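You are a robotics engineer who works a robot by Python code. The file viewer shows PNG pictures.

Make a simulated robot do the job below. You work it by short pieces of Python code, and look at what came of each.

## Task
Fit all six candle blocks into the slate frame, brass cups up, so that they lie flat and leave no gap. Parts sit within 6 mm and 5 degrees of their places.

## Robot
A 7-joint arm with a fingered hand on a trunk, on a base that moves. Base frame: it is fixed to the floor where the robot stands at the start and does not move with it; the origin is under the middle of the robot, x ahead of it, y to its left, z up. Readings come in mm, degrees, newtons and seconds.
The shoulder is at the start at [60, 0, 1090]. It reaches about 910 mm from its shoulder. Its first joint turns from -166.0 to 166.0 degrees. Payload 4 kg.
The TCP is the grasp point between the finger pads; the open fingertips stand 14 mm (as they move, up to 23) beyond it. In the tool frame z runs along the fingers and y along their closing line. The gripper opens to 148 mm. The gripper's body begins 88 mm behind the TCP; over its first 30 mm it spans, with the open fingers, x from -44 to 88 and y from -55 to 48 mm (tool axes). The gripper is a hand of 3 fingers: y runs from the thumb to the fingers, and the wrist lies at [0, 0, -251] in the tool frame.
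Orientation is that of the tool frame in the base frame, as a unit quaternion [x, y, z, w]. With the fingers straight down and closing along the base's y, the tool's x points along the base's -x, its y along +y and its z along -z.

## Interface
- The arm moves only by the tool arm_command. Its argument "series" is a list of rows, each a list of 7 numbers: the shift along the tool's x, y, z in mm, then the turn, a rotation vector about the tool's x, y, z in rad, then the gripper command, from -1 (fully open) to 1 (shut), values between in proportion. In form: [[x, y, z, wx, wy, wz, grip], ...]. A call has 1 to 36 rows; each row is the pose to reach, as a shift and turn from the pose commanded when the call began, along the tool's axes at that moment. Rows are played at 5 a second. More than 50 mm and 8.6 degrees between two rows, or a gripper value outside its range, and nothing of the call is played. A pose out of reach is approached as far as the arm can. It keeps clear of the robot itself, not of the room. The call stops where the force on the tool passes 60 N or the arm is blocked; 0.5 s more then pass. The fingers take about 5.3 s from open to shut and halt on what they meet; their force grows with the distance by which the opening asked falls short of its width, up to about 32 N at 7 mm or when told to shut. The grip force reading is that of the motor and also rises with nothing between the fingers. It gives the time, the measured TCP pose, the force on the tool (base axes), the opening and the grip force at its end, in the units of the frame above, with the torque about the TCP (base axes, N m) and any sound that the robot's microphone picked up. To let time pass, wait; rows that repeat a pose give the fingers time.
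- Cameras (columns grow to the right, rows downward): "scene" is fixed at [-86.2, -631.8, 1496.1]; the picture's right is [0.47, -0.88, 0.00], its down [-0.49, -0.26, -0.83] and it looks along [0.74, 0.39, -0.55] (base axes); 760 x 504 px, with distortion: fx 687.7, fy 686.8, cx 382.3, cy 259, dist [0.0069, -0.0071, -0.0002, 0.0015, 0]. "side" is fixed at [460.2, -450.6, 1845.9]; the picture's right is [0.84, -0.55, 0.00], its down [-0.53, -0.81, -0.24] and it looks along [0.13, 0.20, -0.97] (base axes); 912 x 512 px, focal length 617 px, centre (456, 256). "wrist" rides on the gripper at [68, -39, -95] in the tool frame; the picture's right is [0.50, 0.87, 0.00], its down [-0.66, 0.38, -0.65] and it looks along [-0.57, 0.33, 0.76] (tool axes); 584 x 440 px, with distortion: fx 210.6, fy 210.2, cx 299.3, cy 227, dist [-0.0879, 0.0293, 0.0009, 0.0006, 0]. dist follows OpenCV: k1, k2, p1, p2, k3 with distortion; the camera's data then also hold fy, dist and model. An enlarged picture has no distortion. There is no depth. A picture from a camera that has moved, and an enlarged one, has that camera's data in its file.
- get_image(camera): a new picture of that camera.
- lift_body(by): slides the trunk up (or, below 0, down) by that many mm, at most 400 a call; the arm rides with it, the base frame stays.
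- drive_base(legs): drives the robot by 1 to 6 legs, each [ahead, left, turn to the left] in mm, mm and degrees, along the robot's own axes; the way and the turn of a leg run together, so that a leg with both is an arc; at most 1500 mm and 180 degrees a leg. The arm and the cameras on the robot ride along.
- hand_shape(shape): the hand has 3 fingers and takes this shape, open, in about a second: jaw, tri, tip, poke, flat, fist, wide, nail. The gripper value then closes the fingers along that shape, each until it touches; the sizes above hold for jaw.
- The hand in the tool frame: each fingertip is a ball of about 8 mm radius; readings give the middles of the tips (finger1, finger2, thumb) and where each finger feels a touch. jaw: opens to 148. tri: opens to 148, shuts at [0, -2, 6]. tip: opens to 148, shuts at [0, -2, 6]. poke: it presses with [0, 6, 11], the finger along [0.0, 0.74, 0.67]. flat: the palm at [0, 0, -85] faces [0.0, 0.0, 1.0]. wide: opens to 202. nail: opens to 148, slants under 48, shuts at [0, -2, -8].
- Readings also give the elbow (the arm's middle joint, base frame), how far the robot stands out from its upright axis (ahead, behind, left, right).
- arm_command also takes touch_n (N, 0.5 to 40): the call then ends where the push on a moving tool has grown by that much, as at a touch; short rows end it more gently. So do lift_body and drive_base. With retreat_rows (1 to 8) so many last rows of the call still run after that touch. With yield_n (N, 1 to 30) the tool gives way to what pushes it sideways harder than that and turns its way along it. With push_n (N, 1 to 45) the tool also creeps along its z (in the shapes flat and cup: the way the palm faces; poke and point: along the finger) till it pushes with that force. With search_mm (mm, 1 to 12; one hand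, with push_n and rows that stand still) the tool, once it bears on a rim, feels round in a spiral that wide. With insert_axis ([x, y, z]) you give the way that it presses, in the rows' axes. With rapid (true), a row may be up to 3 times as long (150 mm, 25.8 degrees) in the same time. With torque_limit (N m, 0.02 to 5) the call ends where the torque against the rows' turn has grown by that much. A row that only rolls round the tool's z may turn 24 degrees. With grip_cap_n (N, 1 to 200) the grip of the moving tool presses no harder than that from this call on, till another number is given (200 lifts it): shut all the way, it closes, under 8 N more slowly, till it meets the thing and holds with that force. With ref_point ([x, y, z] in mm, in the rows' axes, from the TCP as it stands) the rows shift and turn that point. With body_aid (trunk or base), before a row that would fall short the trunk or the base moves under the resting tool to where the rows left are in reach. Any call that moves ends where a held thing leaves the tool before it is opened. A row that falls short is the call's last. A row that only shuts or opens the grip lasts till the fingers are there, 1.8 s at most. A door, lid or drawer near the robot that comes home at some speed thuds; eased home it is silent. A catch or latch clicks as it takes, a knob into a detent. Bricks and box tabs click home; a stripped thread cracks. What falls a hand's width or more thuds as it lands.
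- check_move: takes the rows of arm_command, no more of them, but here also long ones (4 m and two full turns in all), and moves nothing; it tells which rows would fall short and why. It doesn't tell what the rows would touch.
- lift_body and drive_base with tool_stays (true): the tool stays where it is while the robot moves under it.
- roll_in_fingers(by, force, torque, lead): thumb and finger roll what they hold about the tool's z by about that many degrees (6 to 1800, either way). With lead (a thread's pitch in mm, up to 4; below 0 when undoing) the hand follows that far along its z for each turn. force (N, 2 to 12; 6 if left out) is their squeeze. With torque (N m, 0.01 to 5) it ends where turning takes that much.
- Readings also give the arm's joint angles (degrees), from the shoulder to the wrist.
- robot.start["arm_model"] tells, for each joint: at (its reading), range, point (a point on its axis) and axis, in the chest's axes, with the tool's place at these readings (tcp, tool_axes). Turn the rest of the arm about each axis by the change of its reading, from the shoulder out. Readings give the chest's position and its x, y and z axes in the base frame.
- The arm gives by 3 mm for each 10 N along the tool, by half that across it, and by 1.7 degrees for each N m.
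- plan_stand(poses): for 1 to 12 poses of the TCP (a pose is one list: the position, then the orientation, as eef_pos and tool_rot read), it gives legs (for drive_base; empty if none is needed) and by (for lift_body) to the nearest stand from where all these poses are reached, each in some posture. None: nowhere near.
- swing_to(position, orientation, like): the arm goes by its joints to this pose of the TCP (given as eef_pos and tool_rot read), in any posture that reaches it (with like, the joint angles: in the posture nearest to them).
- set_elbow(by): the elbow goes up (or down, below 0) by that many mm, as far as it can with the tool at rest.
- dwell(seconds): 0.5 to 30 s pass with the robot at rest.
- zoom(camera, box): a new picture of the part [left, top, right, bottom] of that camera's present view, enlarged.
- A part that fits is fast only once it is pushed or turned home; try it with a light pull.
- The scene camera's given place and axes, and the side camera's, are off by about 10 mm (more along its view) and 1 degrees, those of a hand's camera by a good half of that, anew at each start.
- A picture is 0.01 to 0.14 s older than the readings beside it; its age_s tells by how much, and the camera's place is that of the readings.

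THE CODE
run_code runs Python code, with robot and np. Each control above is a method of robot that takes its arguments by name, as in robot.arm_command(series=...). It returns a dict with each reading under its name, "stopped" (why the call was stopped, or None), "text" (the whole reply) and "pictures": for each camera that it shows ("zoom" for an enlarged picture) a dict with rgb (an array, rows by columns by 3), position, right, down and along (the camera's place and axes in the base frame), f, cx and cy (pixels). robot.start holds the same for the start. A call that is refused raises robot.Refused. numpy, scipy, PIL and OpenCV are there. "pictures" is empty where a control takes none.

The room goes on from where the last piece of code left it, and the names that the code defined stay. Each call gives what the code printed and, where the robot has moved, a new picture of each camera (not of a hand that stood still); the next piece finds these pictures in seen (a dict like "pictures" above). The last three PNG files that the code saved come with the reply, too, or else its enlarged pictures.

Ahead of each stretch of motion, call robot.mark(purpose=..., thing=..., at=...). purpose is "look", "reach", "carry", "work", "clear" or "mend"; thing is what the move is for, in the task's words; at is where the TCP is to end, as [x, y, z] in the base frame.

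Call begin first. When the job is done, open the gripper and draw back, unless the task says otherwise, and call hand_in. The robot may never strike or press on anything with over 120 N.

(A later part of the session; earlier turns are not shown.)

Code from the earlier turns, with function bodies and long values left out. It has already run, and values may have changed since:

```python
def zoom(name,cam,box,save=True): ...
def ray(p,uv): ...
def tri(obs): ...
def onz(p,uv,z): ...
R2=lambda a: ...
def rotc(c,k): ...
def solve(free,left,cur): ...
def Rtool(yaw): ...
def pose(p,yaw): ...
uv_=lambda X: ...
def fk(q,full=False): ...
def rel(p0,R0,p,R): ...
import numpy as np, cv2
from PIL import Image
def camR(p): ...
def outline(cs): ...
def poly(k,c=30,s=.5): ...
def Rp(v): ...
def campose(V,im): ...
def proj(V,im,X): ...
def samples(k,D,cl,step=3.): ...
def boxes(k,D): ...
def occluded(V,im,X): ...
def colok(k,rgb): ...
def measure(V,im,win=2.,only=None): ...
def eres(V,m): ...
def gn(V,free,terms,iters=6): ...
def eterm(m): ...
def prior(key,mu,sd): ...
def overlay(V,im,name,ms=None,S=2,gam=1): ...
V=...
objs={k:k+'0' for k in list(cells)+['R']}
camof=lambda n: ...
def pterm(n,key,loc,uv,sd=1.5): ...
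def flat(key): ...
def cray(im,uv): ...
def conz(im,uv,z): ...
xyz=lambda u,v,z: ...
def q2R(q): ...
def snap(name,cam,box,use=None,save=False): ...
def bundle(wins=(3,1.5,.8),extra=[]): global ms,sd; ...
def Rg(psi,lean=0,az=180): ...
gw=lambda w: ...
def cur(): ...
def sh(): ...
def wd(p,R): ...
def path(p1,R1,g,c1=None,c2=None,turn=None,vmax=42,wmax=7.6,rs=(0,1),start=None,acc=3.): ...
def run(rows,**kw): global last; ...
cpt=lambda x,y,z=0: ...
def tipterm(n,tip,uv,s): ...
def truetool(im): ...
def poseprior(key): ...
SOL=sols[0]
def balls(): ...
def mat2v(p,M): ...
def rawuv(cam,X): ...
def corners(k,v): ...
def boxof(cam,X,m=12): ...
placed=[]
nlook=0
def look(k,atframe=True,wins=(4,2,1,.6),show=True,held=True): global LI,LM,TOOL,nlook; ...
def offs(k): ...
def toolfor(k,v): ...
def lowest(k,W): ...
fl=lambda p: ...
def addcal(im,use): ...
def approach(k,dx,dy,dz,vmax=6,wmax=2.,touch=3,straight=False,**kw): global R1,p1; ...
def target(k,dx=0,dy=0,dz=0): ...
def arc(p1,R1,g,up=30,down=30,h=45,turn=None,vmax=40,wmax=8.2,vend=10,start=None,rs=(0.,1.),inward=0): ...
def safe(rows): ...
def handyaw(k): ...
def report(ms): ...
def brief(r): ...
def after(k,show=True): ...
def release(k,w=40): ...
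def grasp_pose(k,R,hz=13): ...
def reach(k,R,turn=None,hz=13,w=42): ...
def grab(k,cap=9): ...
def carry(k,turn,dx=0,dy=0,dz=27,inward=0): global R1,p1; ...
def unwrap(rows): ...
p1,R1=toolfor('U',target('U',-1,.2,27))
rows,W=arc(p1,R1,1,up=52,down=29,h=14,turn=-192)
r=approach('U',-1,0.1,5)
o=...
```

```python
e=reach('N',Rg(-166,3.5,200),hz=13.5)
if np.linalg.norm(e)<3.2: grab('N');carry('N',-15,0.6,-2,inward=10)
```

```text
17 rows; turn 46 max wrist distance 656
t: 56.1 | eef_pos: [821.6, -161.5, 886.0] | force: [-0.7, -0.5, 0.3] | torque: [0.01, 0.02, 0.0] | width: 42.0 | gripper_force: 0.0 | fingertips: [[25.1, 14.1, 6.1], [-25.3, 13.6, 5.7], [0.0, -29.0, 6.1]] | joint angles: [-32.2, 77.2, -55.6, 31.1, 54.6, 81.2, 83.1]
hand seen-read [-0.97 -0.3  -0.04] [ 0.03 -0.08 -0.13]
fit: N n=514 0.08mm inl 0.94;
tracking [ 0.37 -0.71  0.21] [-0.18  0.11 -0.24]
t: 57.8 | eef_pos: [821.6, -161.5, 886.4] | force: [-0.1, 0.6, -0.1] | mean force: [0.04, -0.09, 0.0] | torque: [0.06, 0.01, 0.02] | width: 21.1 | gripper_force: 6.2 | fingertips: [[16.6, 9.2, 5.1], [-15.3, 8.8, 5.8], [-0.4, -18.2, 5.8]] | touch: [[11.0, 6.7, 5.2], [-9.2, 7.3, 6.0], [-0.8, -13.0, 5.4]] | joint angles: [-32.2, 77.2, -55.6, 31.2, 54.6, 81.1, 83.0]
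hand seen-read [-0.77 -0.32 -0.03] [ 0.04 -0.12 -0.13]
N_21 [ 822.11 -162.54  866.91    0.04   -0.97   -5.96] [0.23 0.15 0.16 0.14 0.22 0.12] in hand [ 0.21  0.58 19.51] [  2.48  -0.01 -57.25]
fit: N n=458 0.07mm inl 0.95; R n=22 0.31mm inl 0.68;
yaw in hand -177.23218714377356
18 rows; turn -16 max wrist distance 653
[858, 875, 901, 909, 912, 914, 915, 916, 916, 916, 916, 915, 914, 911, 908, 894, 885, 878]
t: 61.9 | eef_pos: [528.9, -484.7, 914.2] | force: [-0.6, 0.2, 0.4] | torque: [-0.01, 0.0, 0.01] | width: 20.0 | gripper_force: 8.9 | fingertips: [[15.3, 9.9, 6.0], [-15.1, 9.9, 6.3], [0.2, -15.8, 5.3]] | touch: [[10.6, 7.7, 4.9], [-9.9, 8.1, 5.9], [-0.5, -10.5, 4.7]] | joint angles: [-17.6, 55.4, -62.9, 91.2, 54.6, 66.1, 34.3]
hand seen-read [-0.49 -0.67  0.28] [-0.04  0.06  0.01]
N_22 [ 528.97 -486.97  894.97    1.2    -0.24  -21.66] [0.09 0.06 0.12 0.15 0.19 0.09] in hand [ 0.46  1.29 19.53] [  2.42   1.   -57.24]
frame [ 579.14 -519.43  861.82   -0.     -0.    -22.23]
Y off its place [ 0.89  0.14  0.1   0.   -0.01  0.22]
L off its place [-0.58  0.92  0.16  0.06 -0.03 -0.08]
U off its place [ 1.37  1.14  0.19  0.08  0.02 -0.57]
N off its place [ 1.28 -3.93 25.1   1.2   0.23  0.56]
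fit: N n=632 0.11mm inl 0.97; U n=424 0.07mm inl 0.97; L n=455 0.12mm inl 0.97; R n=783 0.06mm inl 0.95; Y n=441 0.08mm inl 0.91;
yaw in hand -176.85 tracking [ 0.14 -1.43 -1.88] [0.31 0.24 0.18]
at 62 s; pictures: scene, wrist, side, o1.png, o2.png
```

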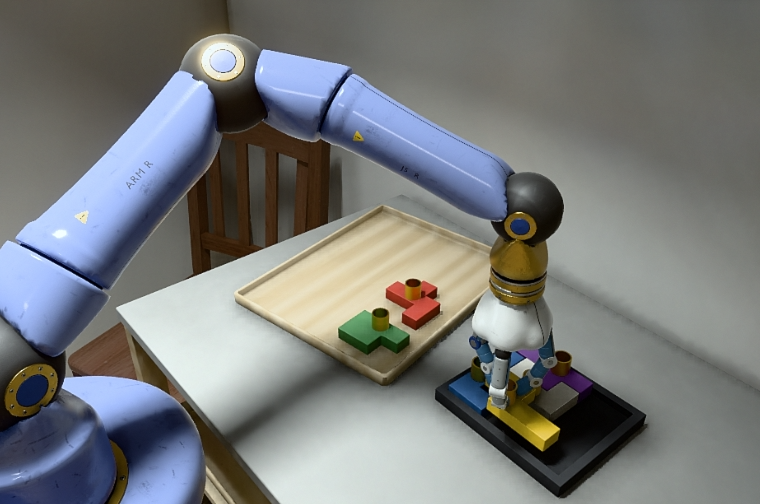

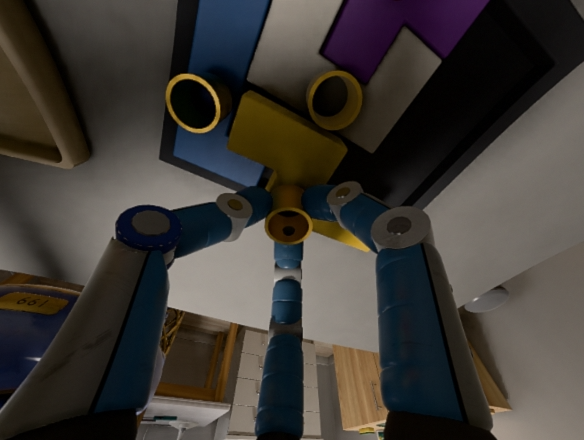

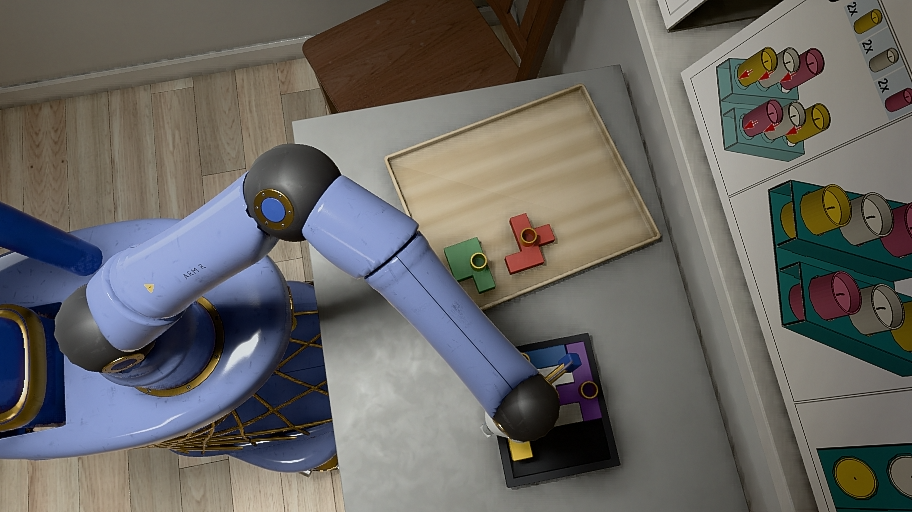

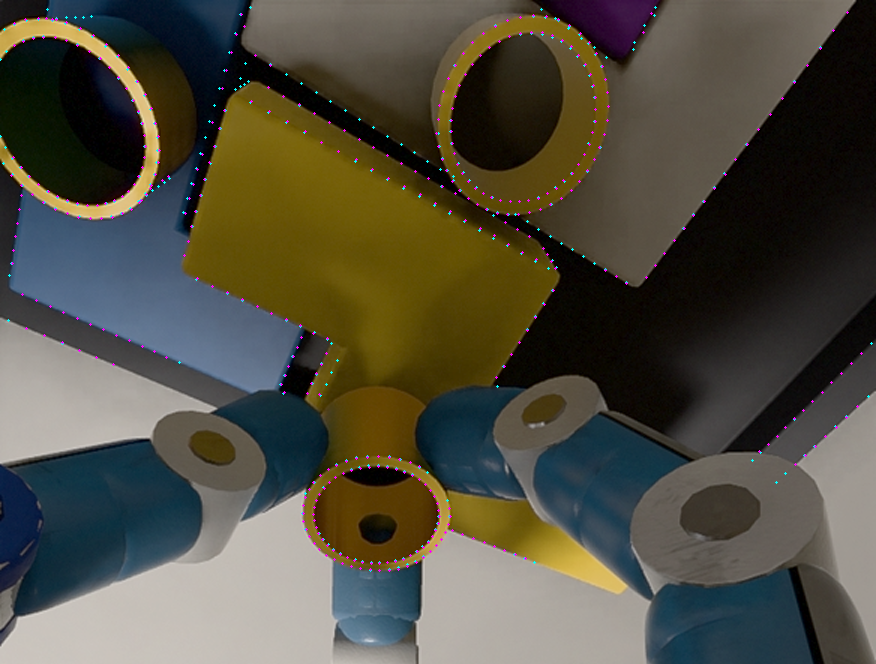

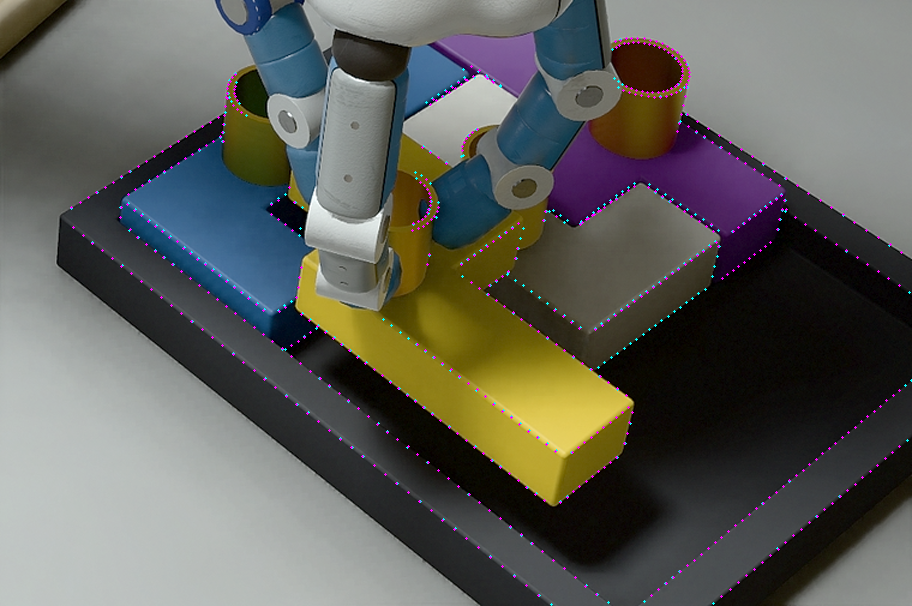

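```python
def polyf(k,o):
    (i,j),r=SOL[k];return poly(k,30,.59)@R2(np.radians(90*r+o[2])).T+[(i-2)*30+o[0],(j-2.5)*30+o[1]]
def clearance(k,o,others):
    P=polyf(k,o);c=min((75.74-abs(P[:,0])).min(),(90.7-abs(P[:,1])).min())
    for Q in others:
        for A,B in ((P,Q),(Q,P)):
            Bc=np.float32(B).reshape(-1,1,2)
            for a in np.vstack([A,(A+np.roll(A,1,0))/2]): c=min(c,-cv2.pointPolygonTest(Bc,(float(a[0]),float(a[1])),True))
    return c
def best_entry(k,ymin=-2.):
    others=[polyf(j,offs(j)[[0,1,5]]) for j in placed];best=[]
    for x in np.arange(-1.2,1.7,.2):
        for y in np.arange(ymin,1.5,.2):
            for a in (-.6,-.3,0,.3,.6):
                best.append((min(clearance(k,(x,y,a+d),others) for d in (-.7,.7))-.01*abs(y)-.01*abs(x),x,y,a))
    best.sort(reverse=True);b=np.array([q for q in best if q[0]>best[0][0]-.12]).mean(0);print('entry',b,'clearance',clearance(k,b[1:],others));return b[1:]
def approach(k,dx,dy,dz,vmax=6,wmax=2.,touch=3,da=0,**kw):
    global p1,R1
    t=target(k,dx,dy,dz);t[5]+=da;p1,R1=toolfor(k,t);pa,Ra=TOOL;d=p1-pa
    n=max(1,int(np.ceil((abs(d[2])-1.5)/vmax)))
    W=[(np.r_[p1[:2],pa[2]+np.sign(d[2])*min(1.5,abs(d[2])/2)],R1)];z0=W[0][0][2]
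    W+=[(np.r_[p1[:2],z],R1) for z in np.linspace(z0,p1[2],n+1)[1:]]
    rows=[fl(rel(pa,Ra,*w))+[1.] for w in W];print(len(rows),'rows',d,round(wd(p1,R1)))
    r=run(rows,touch_n=touch,**kw);print('stopped',r['stopped']);return r
b=best_entry('N')
r=approach('N',b[0],b[1],5,da=b[2]);after('N',False);o=offs('N')
if r['stopped'] is None and o[2]<7 and max(abs(o[3:5]))<1.5:
    approach('N',-.7,1.2,-0.2,vmax=2.5);after('N',False);o=offs('N')
    if abs(o[2])<.9 and abs(o[5])<.5 and o[0]<0 and o[1]>.3: release('N')
```

```text
entry [ 1.35  0.67 -1.06  0.39] clearance 1.6198527584330098
5 rows [  0.61   3.3  -20.14] 506
t: 63.3 | eef_pos: [530.0, -482.3, 894.6] | force: [-0.4, -0.3, -0.9] | torque: [0.02, 0.01, 0.0] | width: 20.0 | gripper_force: 9.5 | fingertips: [[15.3, 9.9, 6.0], [-15.1, 9.9, 6.3], [0.2, -15.8, 5.3]] | touch: [[10.9, 8.3, 5.6], [-9.7, 7.9, 6.0], [-0.2, -10.7, 4.8]] | joint angles: [-18.4, 56.5, -61.6, 93.2, 56.1, 62.6, 34.2]
stopped None
hand seen-read [-0.12  0.52 -0.06] [ 0.01 -0.16 -0.07]
N_23 [ 530.4  -483.76  875.35    0.17   -0.07  -22.04] [0.09 0.06 0.11 0.15 0.2  0.09] in hand [ 0.41  1.31 19.24] [  2.68   0.94 -57.23]
frame [ 579.14 -519.42  861.82    0.     -0.    -22.22]
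Y off its place [ 0.92  0.11  0.08 -0.   -0.02  0.13]
L off its place [-0.61  0.94  0.12  0.04 -0.01 -0.11]
U off its place [ 1.4   1.09  0.2   0.03  0.   -0.61]
N off its place [ 1.39 -0.41  5.48  0.18 -0.    0.17]
fit: N n=538 0.09mm inl 0.92; U n=450 0.07mm inl 0.95; L n=335 0.12mm inl 0.97; R n=772 0.07mm inl 0.96; Y n=489 0.09mm inl 0.91;
yaw in hand -176.77 tracking [0.86 0.28 0.2 ] [ 0.11 -0.33 -0.28]
3 rows [-1.3   2.34 -5.68] 503
t: 64.3 | eef_pos: [529.9, -479.5, 887.8] | force: [0.1, -0.5, 1.2] | torque: [0.02, 0.0, 0.0] | width: 20.1 | gripper_force: 9.1 | fingertips: [[15.3, 9.9, 6.0], [-15.1, 9.9, 6.3], [0.2, -15.8, 5.3]] | touch: [[11.7, 7.8, 4.5], [-9.7, 8.2, 5.7], [-0.3, -10.7, 6.0]] | joint angles: [-18.6, 56.6, -61.2, 94.1, 56.5, 61.7, 33.7]
stopped None
hand seen-read [-1.49  0.08  1.29] [-0.01 -0.06  0.1 ]
N_24 [ 528.89 -481.33  870.12    0.09   -0.02  -22.19] [0.09 0.06 0.11 0.14 0.18 0.09] in hand [ 0.35  1.25 19.03] [  2.72   0.89 -57.23]
frame [ 579.12 -519.43  861.82    0.     -0.    -22.21]
Y off its place [ 0.95  0.1   0.05  0.   -0.02  0.13]
L off its place [-0.55  0.91  0.17  0.02  0.01 -0.05]
U off its place [ 1.39  1.11  0.18  0.01  0.06 -0.51]
N off its place [-0.9   1.29  0.24  0.09  0.01  0.02]
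fit: N n=558 0.08mm inl 0.95; U n=481 0.08mm inl 0.94; L n=318 0.10mm inl 0.98; R n=739 0.06mm inl 0.98; Y n=486 0.11mm inl 0.88;
yaw in hand -176.95 tracking [-0.17  0.02  0.23] [ 0.12 -0.08  0.21]
t: 65.6 | eef_pos: [529.8, -479.0, 887.5] | force: [-0.5, -0.3, -0.3] | mean force: [0.31, -0.39, 0.58] | torque: [0.01, 0.0, -0.01] | width: 40.5 | gripper_force: 0.1 | fingertips: [[23.7, 14.3, 5.6], [-23.9, 13.6, 6.2], [0.7, -28.3, 4.6]] | joint angles: [-18.6, 56.6, -61.2, 94.1, 56.5, 61.7, 33.7]
hand seen-read [-1.45 -0.04  1.21] [-0.   -0.05  0.12]
frame [ 579.12 -519.43  861.82   -0.     -0.    -22.2 ]
Y off its place [ 0.93  0.09  0.07 -0.   -0.01  0.14]
L off its place [-0.55  0.83  0.25  0.03  0.05  0.01]
U off its place [ 1.36  1.07  0.18  0.02  0.05 -0.5 ]
N off its place [-0.96  1.19  0.19  0.04  0.04  0.11]
fit: N n=591 0.07mm inl 0.95; U n=517 0.08mm inl 0.95; L n=316 0.11mm inl 0.94; R n=705 0.06mm inl 0.97; Y n=476 0.10mm inl 0.89;
at 66 s; pictures: scene, wrist, side, o1.png, o2.png
```

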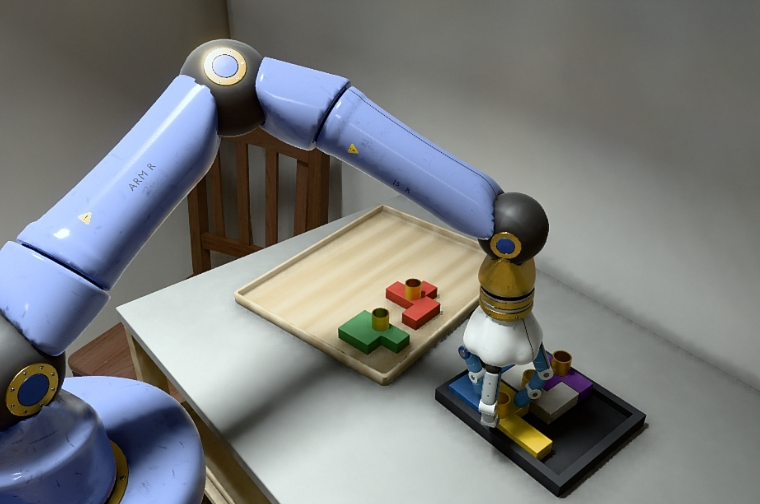

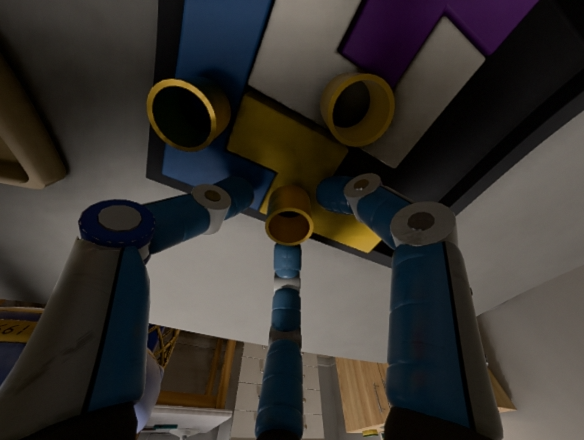

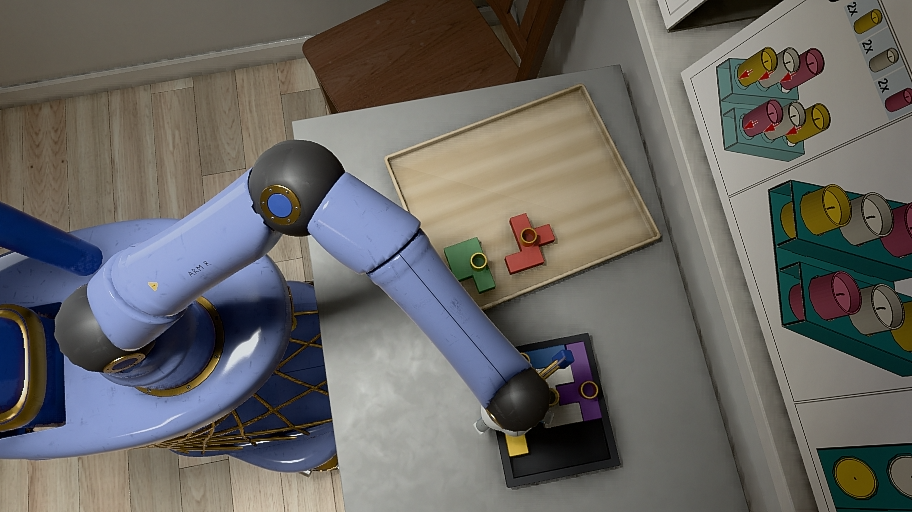

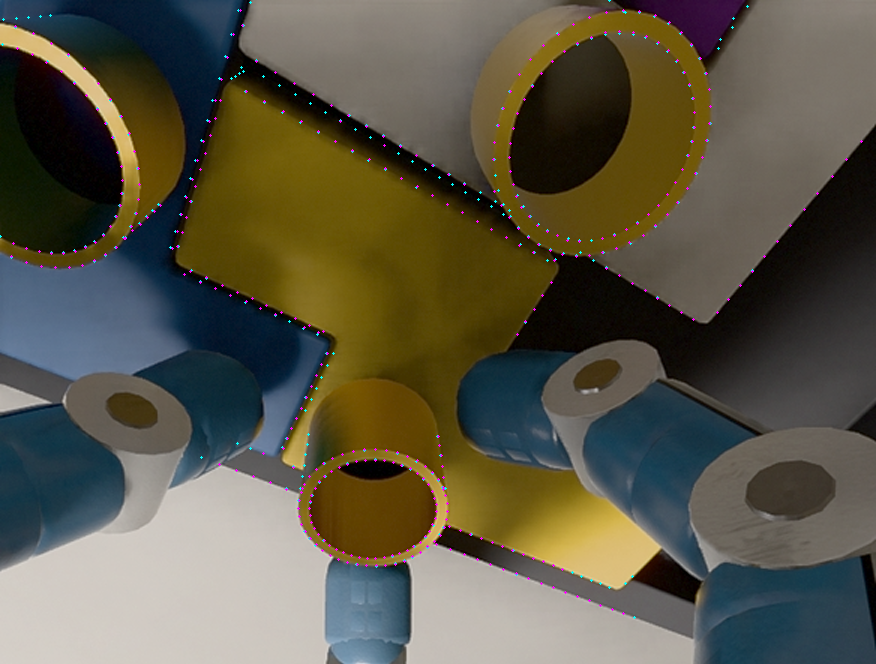

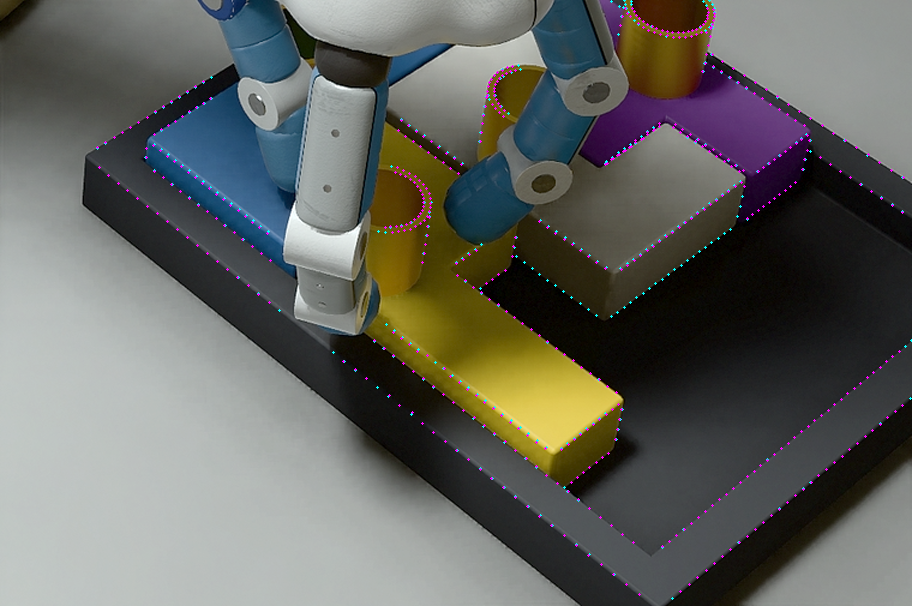

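```python
b=best_entry('F')
e=reach('F',Rg(-172))
if np.linalg.norm(e)<3.2: grab('F');carry('F',-8,b[0],b[1])
```

```text
entry [1.11 0.6  0.4  0.  ] clearance 1.555638313293457
14 rows; turn 11 max wrist distance 574
t: 68.8 | eef_pos: [704.7, -279.5, 882.8] | force: [0.7, -0.2, 0.6] | torque: [-0.02, -0.04, -0.02] | width: 41.8 | gripper_force: 0.1 | fingertips: [[25.0, 13.1, 5.7], [-24.4, 13.8, 5.9], [0.4, -28.8, 5.8]] | joint angles: [-37.3, 64.1, -58.4, 73.5, 53.9, 70.8, 59.8]
hand seen-read [-1.29  0.53  1.76] [-0.04  0.08  0.03]
fit: F n=517 0.10mm inl 0.95; L n=11 0.38mm inl 0.55; Y n=84 0.45mm inl 0.44; R n=82 0.13mm inl 0.95;
tracking [ 0.18 -0.83 -0.74] [-0.25  0.22 -0.06]
t: 70.4 | eef_pos: [704.7, -278.4, 883.6] | force: [-0.5, 0.4, 0.3] | mean force: [-0.42, -0.18, 0.08] | torque: [0.02, -0.05, 0.03] | width: 20.9 | gripper_force: 6.6 | fingertips: [[15.4, 8.9, 6.0], [-14.9, 6.4, 5.9], [0.4, -18.9, 5.3]] | touch: [[10.5, 6.8, 6.1], [-8.0, 5.1, 5.6], [1.5, -13.0, 6.6]] | joint angles: [-37.4, 64.2, -58.3, 73.5, 54.0, 70.7, 59.8]
hand seen-read [-1.11 -0.45  0.27] [-0.01  0.14  0.03]
F_27 [ 706.38 -278.3   867.01    0.43    0.27  -17.49] [0.11 0.08 0.1  0.13 0.16 0.12] in hand [ 2.59 -1.32 16.85] [  0.27   0.62 -57.3 ]
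fit: F n=519 0.09mm inl 0.94; U n=40 0.46mm inl 0.42; L n=12 0.20mm inl 1.00; Y n=129 0.53mm inl 0.44; R n=101 0.14mm inl 0.95;
yaw in hand 177.07126715635582
15 rows; turn -5 max wrist distance 578
[858, 876, 903, 911, 914, 915, 916, 916, 916, 914, 912, 908, 894, 885, 878]
t: 73.8 | eef_pos: [532.8, -550.7, 913.0] | force: [1.3, 0.5, -0.2] | torque: [-0.01, -0.03, 0.02] | width: 21.5 | gripper_force: 9.0 | fingertips: [[15.4, 8.9, 6.0], [-14.7, 8.5, 5.8], [0.5, -17.9, 4.7]] | touch: [[10.6, 7.2, 6.2], [-8.1, 6.4, 5.4], [2.5, -13.9, 5.1]] | joint angles: [-5.9, 61.1, -59.9, 74.6, 52.2, 72.2, 32.1]
hand seen-read [-0.71  0.29  0.38] [-0.02  0.05 -0.01]
F_28 [ 535.02 -550.26  896.8     0.57   -0.46  -22.93] [0.09 0.06 0.1  0.14 0.17 0.1 ] in hand [ 2.66 -1.31 16.57] [ -0.06   1.38 -57.28]
frame [ 579.22 -519.48  861.82    0.01    0.    -22.23]
Y off its place [0.76 0.19 0.11 0.01 0.01 0.17]
L off its place [-0.69  0.9   0.18  0.09  0.04  0.01]
U off its place [ 1.19  1.21  0.15  0.03  0.04 -0.49]
N off its place [-1.09  1.24  0.2   0.08 -0.01  0.2 ]
F off its place [ 0.73 -0.22 26.93  0.7  -0.21 -0.71]
fit: F n=606 0.12mm inl 0.94; U n=333 0.08mm inl 0.96; L n=451 0.11mm inl 0.88; N n=490 0.07mm inl 0.91; R n=633 0.12mm inl 0.92; Y n=117 0.08mm inl 0.86;
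yaw in hand 176.53 tracking [-0.06 -0.61 -0.34] [-0.04  0.1  -0.19]
at 74 s; pictures: scene, wrist, side, o1.png, o2.png
```

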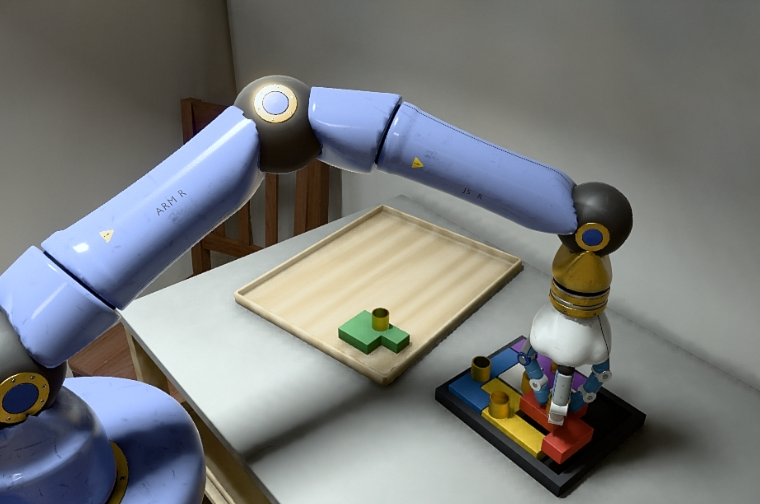

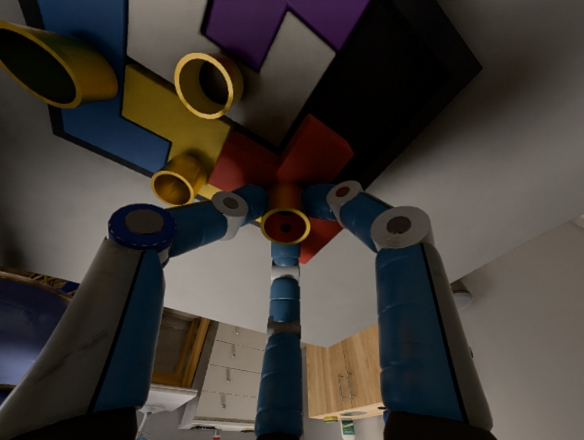

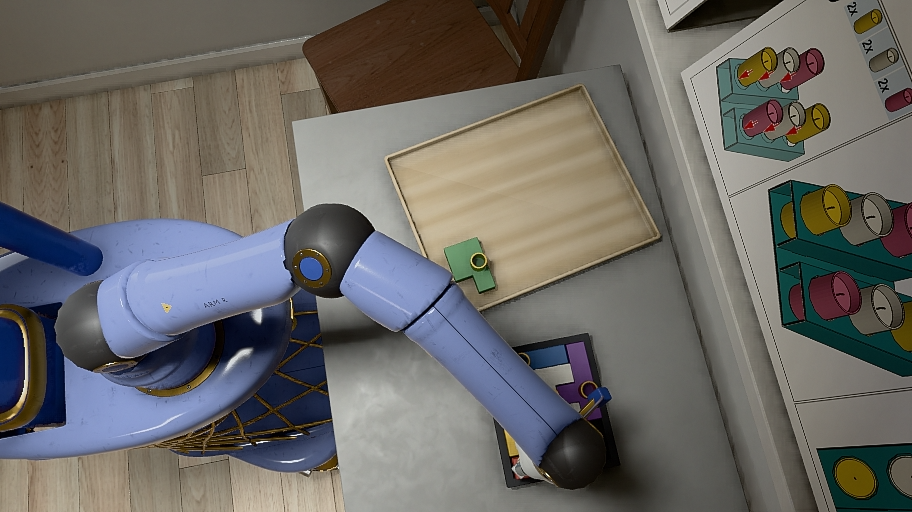

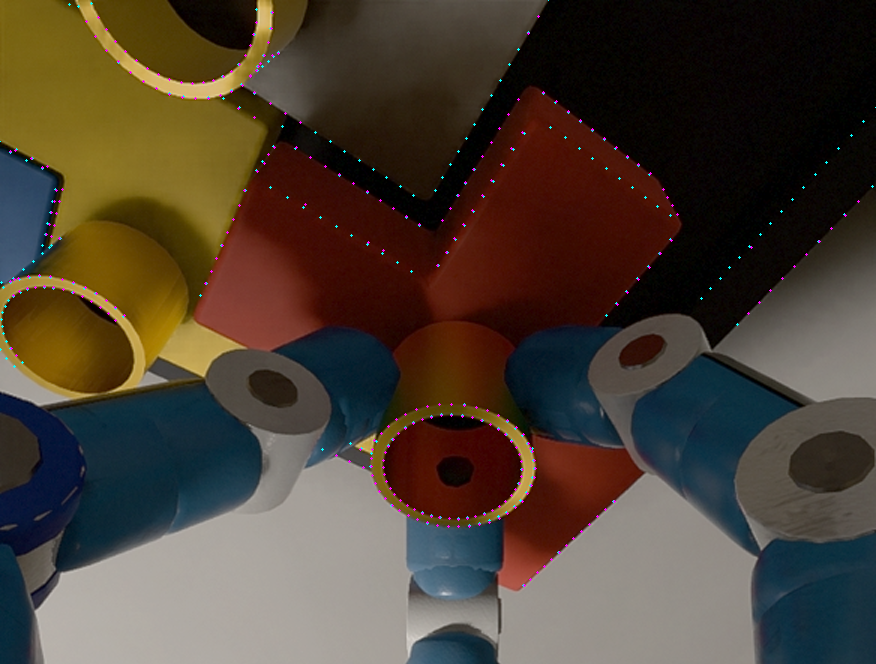

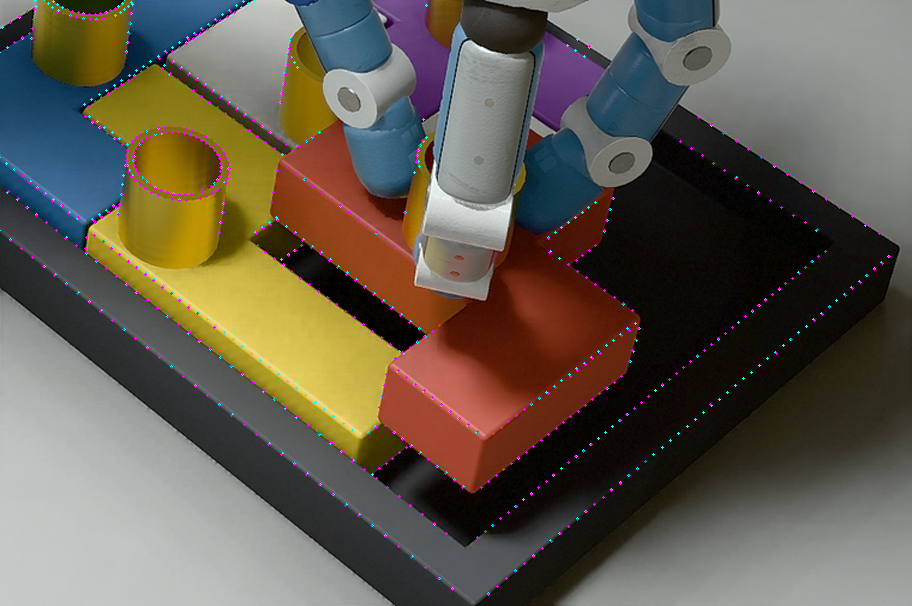

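```python
r=approach('F',.45,.45,5);after('F',False);o=offs('F')
if r['stopped'] is None and o[2]<7 and max(abs(o[3:5]))<1.5:
    approach('F',-.8,.9,-0.2,vmax=2.5);after('F',False);o=offs('F')
    if abs(o[2])<.9 and abs(o[5])<.7 and o[0]<-.2 and o[1]>.1: release('F',42)
```

```text
5 rows [  0.13   0.85 -21.9 ] 565
t: 75.3 | eef_pos: [532.3, -549.2, 890.4] | force: [-0.4, 0.1, -1.0] | torque: [-0.02, -0.01, -0.01] | width: 21.2 | gripper_force: 8.8 | fingertips: [[15.4, 8.9, 6.0], [-12.7, 8.5, 5.8], [0.5, -17.9, 4.7]] | touch: [[11.5, 7.4, 4.7], [-8.0, 6.1, 6.3], [2.1, -12.3, 5.1]] | joint angles: [-6.3, 62.5, -58.7, 75.9, 52.7, 69.3, 31.2]
stopped None
hand seen-read [0.3  0.29 1.14] [ 0.   -0.07  0.11]
F_29 [ 535.68 -549.12  875.11   -0.29   -0.12  -20.81] [0.09 0.06 0.1  0.14 0.18 0.11] in hand [ 3.   -1.18 16.4 ] [ -0.26   1.15 -57.29]
frame [ 579.3  -519.48  861.82    0.      0.    -22.25]
Y off its place [ 0.72  0.18  0.07  0.02 -0.    0.22]
L off its place [-0.79  0.88  0.21  0.06  0.03  0.02]
U off its place [ 1.19  1.18  0.11  0.04  0.01 -0.47]
N off its place [-1.22  1.19  0.23  0.11 -0.02  0.17]
F off its place [ 0.85  1.05  5.24 -0.22 -0.22  1.44]
fit: F n=491 0.10mm inl 0.95; U n=325 0.08mm inl 0.97; N n=443 0.06mm inl 0.92; R n=653 0.12mm inl 0.91; L n=344 0.10mm inl 0.87; Y n=102 0.12mm inl 0.82;
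yaw in hand 177.84 tracking [0.38 0.64 0.07] [-0.01 -0.01  0.1 ]
3 rows [-1.54  0.48 -5.43] 564
t: 76.2 | eef_pos: [531.8, -548.4, 887.0] | force: [-0.5, 0.1, -1.0] | torque: [0.02, 0.0, -0.03] | width: 21.2 | gripper_force: 8.6 | fingertips: [[17.0, 9.4, 6.4], [-12.7, 8.5, 5.8], [0.5, -17.9, 4.7]] | touch: [[12.4, 6.5, 5.3], [-8.0, 5.4, 6.1], [2.5, -12.9, 4.8]] | joint angles: [-6.3, 62.9, -58.6, 76.4, 53.1, 68.8, 32.4]
stopped None
hand seen-read [-1.13 -0.37 -0.46] [ 0.07 -0.05  0.19]
F_30 [ 533.93 -549.13  870.19   -0.25   -0.01  -21.76] [0.09 0.06 0.09 0.14 0.18 0.1 ] in hand [ 3.2  -1.17 16.33] [ -0.16   1.1  -57.29]
frame [ 579.28 -519.52  861.82    0.     -0.    -22.22]
Y off its place [ 0.69  0.17  0.02  0.02 -0.01  0.13]
L off its place [-0.76  0.93  0.2   0.03  0.05  0.02]
U off its place [ 1.21  1.12  0.15  0.09 -0.01 -0.41]
N off its place [-1.21  1.24  0.24  0.13 -0.02  0.14]
F off its place [-0.78  0.45  0.32 -0.22 -0.1   0.46]
fit: F n=493 0.09mm inl 0.98; U n=326 0.07mm inl 0.98; N n=445 0.08mm inl 0.94; R n=643 0.13mm inl 0.91; L n=320 0.10mm inl 0.87; Y n=104 0.10mm inl 0.84;
yaw in hand 178.45 tracking [-0.39 -0.33  0.44] [-0.24 -0.12 -0.12]
t: 77.5 | eef_pos: [531.9, -548.3, 886.8] | force: [-0.6, -1.0, -0.3] | mean force: [-0.06, -0.05, -0.11] | torque: [-0.03, -0.02, 0.01] | width: 42.5 | gripper_force: 0.1 | fingertips: [[25.5, 13.4, 6.1], [-25.1, 14.0, 6.6], [-0.4, -28.2, 5.2]] | joint angles: [-6.3, 62.9, -58.6, 76.5, 53.1, 68.8, 32.4]
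hand seen-read [-1.21 -0.24 -0.51] [ 0.02 -0.07  0.2 ]
frame [ 579.27 -519.5   861.82    0.      0.    -22.23]
Y off its place [ 0.63  0.15  0.    0.03 -0.01  0.08]
L off its place [-0.76  0.91  0.2   0.02  0.05  0.04]
U off its place [ 1.18  1.11  0.18  0.09  0.02 -0.45]
N off its place [-1.23  1.19  0.25  0.12 -0.02  0.15]
F off its place [-0.87  0.59  0.12  0.07  0.    0.18]
fit: F n=515 0.09mm inl 0.97; U n=326 0.07mm inl 0.96; N n=419 0.07mm inl 0.94; R n=628 0.13mm inl 0.90; L n=312 0.11mm inl 0.86; Y n=112 0.10mm inl 0.83;
at 77 s; pictures: scene, wrist, side, o1.png, o2.png
```

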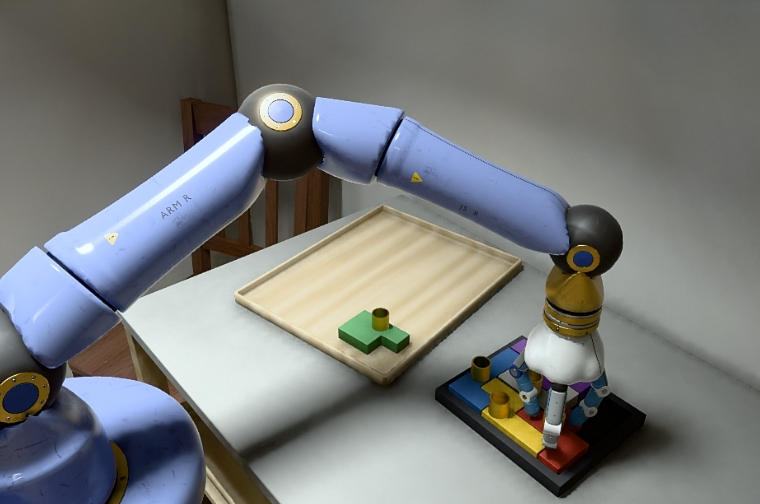

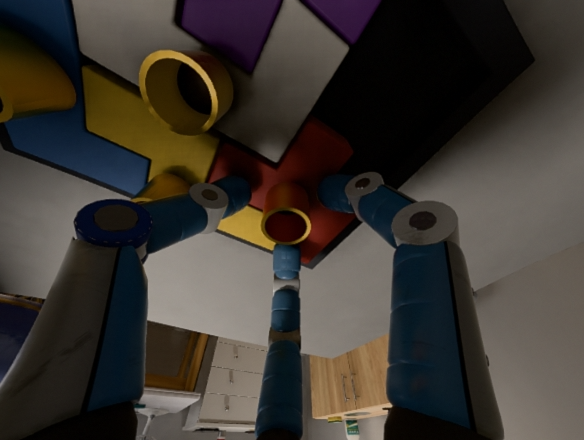

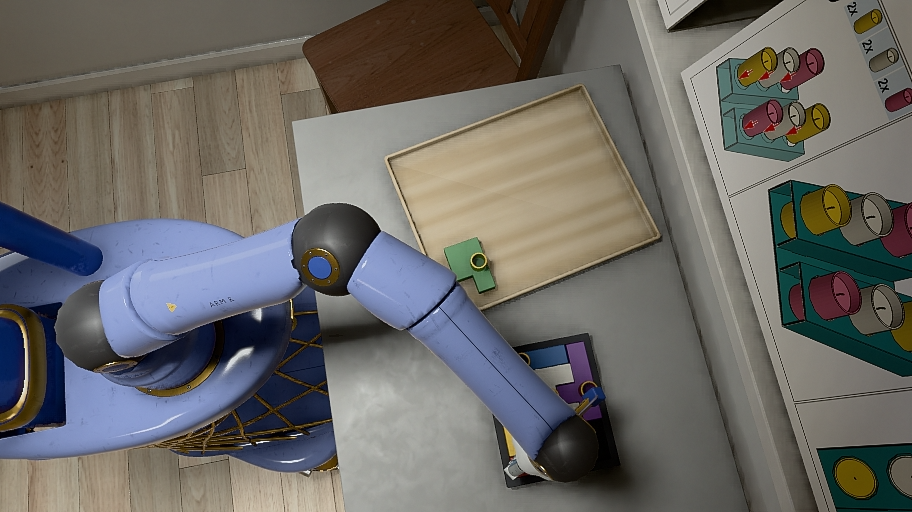

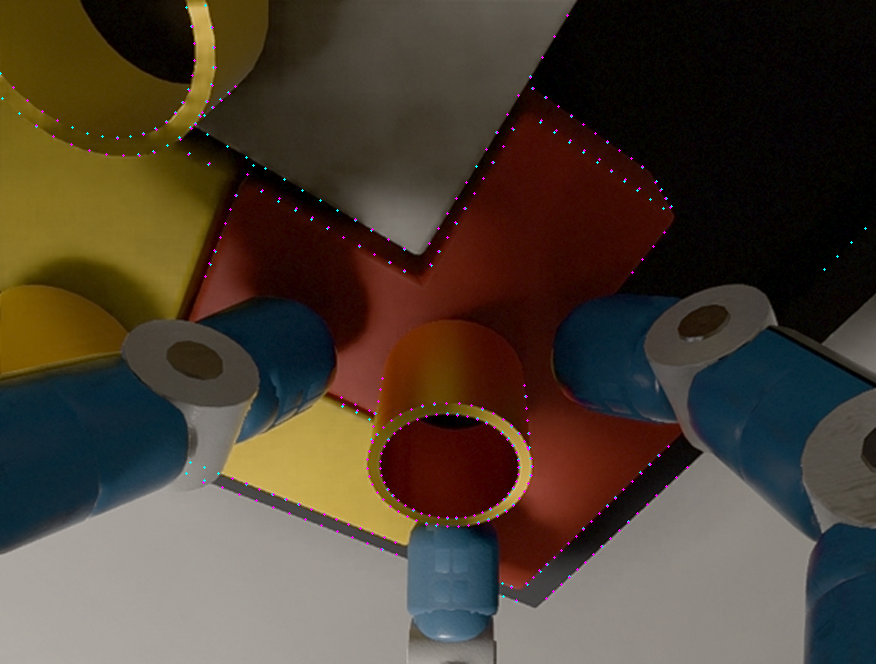

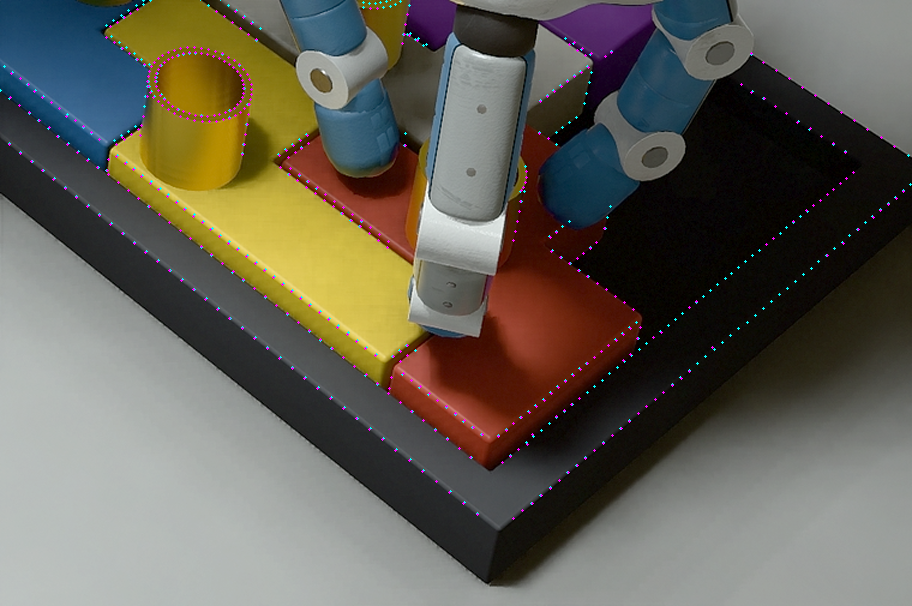

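```python
def survey(show=False):
    global nlook
    nlook+=1;free=[];pri=[]
    for j in placed+['R']:
        n='%s_%d'%(j,nlook);V[n]=V[objs[j]].copy();objs[j]=n;free.append(n);mu=V[n].copy();mu[3:5]=0
        pri.append(prior(n,mu,[2,2,.03,.02,.02,1] if j=='R' else [2,2,2,2,2,2]))
    I=[snap('c_s%d'%nlook,'scene',[425,315,665,500]),snap('s_s%d'%nlook,'side',[470,322,640,496])]
    for win in (2,1,.6):
        M=[m for im in I for m in measure(V,im,win,placed+['R'])];gn(V,free,[eterm(m) for m in M]+pri,6)
    print('frame',V[objs['R']],'start',V['R0'])
    for j in placed: print(j,'off its place',offs(j))
    report(M)
    if show:
        for i,im in enumerate(I): Image.fromarray(im['rgb']).save('f%d.png'%i)
e=reach('P',Rg(-111));survey()
b=best_entry('P',-1.)
if np.linalg.norm(e)<3.2: grab('P');carry('P',-99,b[0],b[1],dz=26)
```

```text
15 rows; turn 67 max wrist distance 566
t: 80.8 | eef_pos: [611.8, -269.2, 885.0] | force: [0.2, -1.3, -0.1] | torque: [-0.04, 0.0, -0.01] | width: 42.9 | gripper_force: 0.1 | fingertips: [[25.5, 13.4, 6.1], [-25.1, 14.0, 6.6], [-0.4, -28.2, 5.2]] | joint angles: [-40.4, 47.1, -49.8, 99.5, 43.5, 55.0, -6.2]
hand seen-read [-0.36 -0.18  2.03] [-0.12 -0.08  0.05]
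fit: P n=508 0.08mm inl 0.98; U n=129 0.40mm inl 0.50; L n=88 0.32mm inl 0.58; N n=39 0.57mm inl 0.33; Y n=63 0.49mm inl 0.43; R n=125 0.23mm inl 0.80;
tracking [-0.87 -0.16  1.72] [0.3  0.1  0.22]
frame [ 579.04 -519.4   861.84    0.      0.    -22.2 ] start [ 579.05 -519.38  861.82   -0.01   -0.    -22.23]
Y off its place [1.02 0.07 0.09 0.12 0.19 0.25]
L off its place [-0.48  0.79  0.21 -0.03  0.    0.03]
U off its place [ 1.49  1.09  0.12  0.2   0.04 -0.4 ]
N off its place [-0.86  1.22  0.2   0.14  0.09  0.05]
F off its place [-0.76  0.49  0.24  0.06  0.07  0.18]
fit: U n=404 0.09mm inl 0.98; L n=337 0.10mm inl 0.93; N n=376 0.09mm inl 0.95; F n=392 0.08mm inl 0.97; Y n=403 0.09mm inl 0.90; R n=494 0.06mm inl 0.97;
entry [ 0.72 -0.44  0.09 -0.13] clearance 1.136757856184039
t: 82.3 | eef_pos: [611.9, -269.1, 884.7] | force: [-0.7, 0.2, -0.7] | mean force: [-0.21, -0.19, 0.03] | torque: [-0.02, -0.03, -0.01] | width: 20.3 | gripper_force: 9.1 | fingertips: [[15.9, 8.5, 5.7], [-15.4, 7.7, 5.7], [-0.3, -16.7, 4.6]] | touch: [[12.4, 6.3, 6.6], [-9.4, 6.8, 5.9], [0.7, -12.2, 4.6]] | joint angles: [-40.4, 47.1, -49.8, 99.5, 43.5, 55.0, -6.2]
hand seen-read [-0.3  -0.09  2.02] [-0.14 -0.11 -0.02]
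P_34 [ 613.06 -267.5   867.35   -0.64    0.21  -11.51] [0.19 0.13 0.16 0.17 0.23 0.15] in hand [ 2.18 -0.02 19.38] [  0.76  -0.53 -57.29]
fit: P n=470 0.08mm inl 0.93; U n=132 0.46mm inl 0.43; L n=63 0.50mm inl 0.38; Y n=62 0.77mm inl 0.13; R n=115 0.24mm inl 0.77;
yaw in hand 121.84377500842928
19 rows; turn -101 max wrist distance 636
[858, 875, 902, 909, 912, 914, 915, 916, 916, 916, 916, 916, 915, 914, 912, 906, 893, 884, 877]
t: 86.5 | eef_pos: [576.8, -597.8, 914.2] | force: [0.1, 0.1, -1.2] | torque: [0.03, 0.02, -0.03] | width: 20.3 | gripper_force: 8.8 | fingertips: [[16.7, 8.7, 5.9], [-14.1, 8.0, 5.8], [-0.3, -16.7, 4.6]] | touch: [[11.7, 6.1, 5.9], [-8.5, 8.1, 5.8], [1.3, -11.8, 4.6]] | joint angles: [4.6, 70.8, -61.4, 49.0, 57.5, 82.0, 74.9]
hand seen-read [-0.45  0.75  0.68] [0.03 0.03 0.13]
P_35 [ 578.21 -599.14  895.86    0.14   -0.53 -111.14] [0.09 0.05 0.09 0.14 0.12 0.09] in hand [ 2.46 -0.1  19.06] [  0.78   0.   -57.29]
frame [ 579.08 -519.43  861.83    0.     -0.    -22.2 ]
Y off its place [1.04 0.13 0.04 0.05 0.02 0.21]
L off its place [-0.53  0.96  0.18  0.   -0.03 -0.13]
U off its place [ 1.4   1.1   0.15  0.1  -0.05 -0.42]
N off its place [-0.85  1.27  0.08  0.   -0.02  0.02]
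F off its place [-0.7   0.59  0.08  0.03 -0.    0.14]
P off its place [-0.69  0.87 25.98  0.33 -0.44  1.06]
fit: P n=669 0.09mm inl 0.97; U n=424 0.07mm inl 0.96; F n=631 0.06mm inl 0.98; Y n=696 0.08mm inl 0.91; R n=559 0.09mm inl 0.89; L n=302 0.07mm inl 0.95; N n=328 0.11mm inl 0.94;
yaw in hand 122.73 tracking [-0.16  1.01 -0.35] [-0.18 -0.11  0.18]
at 87 s; pictures: scene, wrist, side, o1.png, o2.png
```

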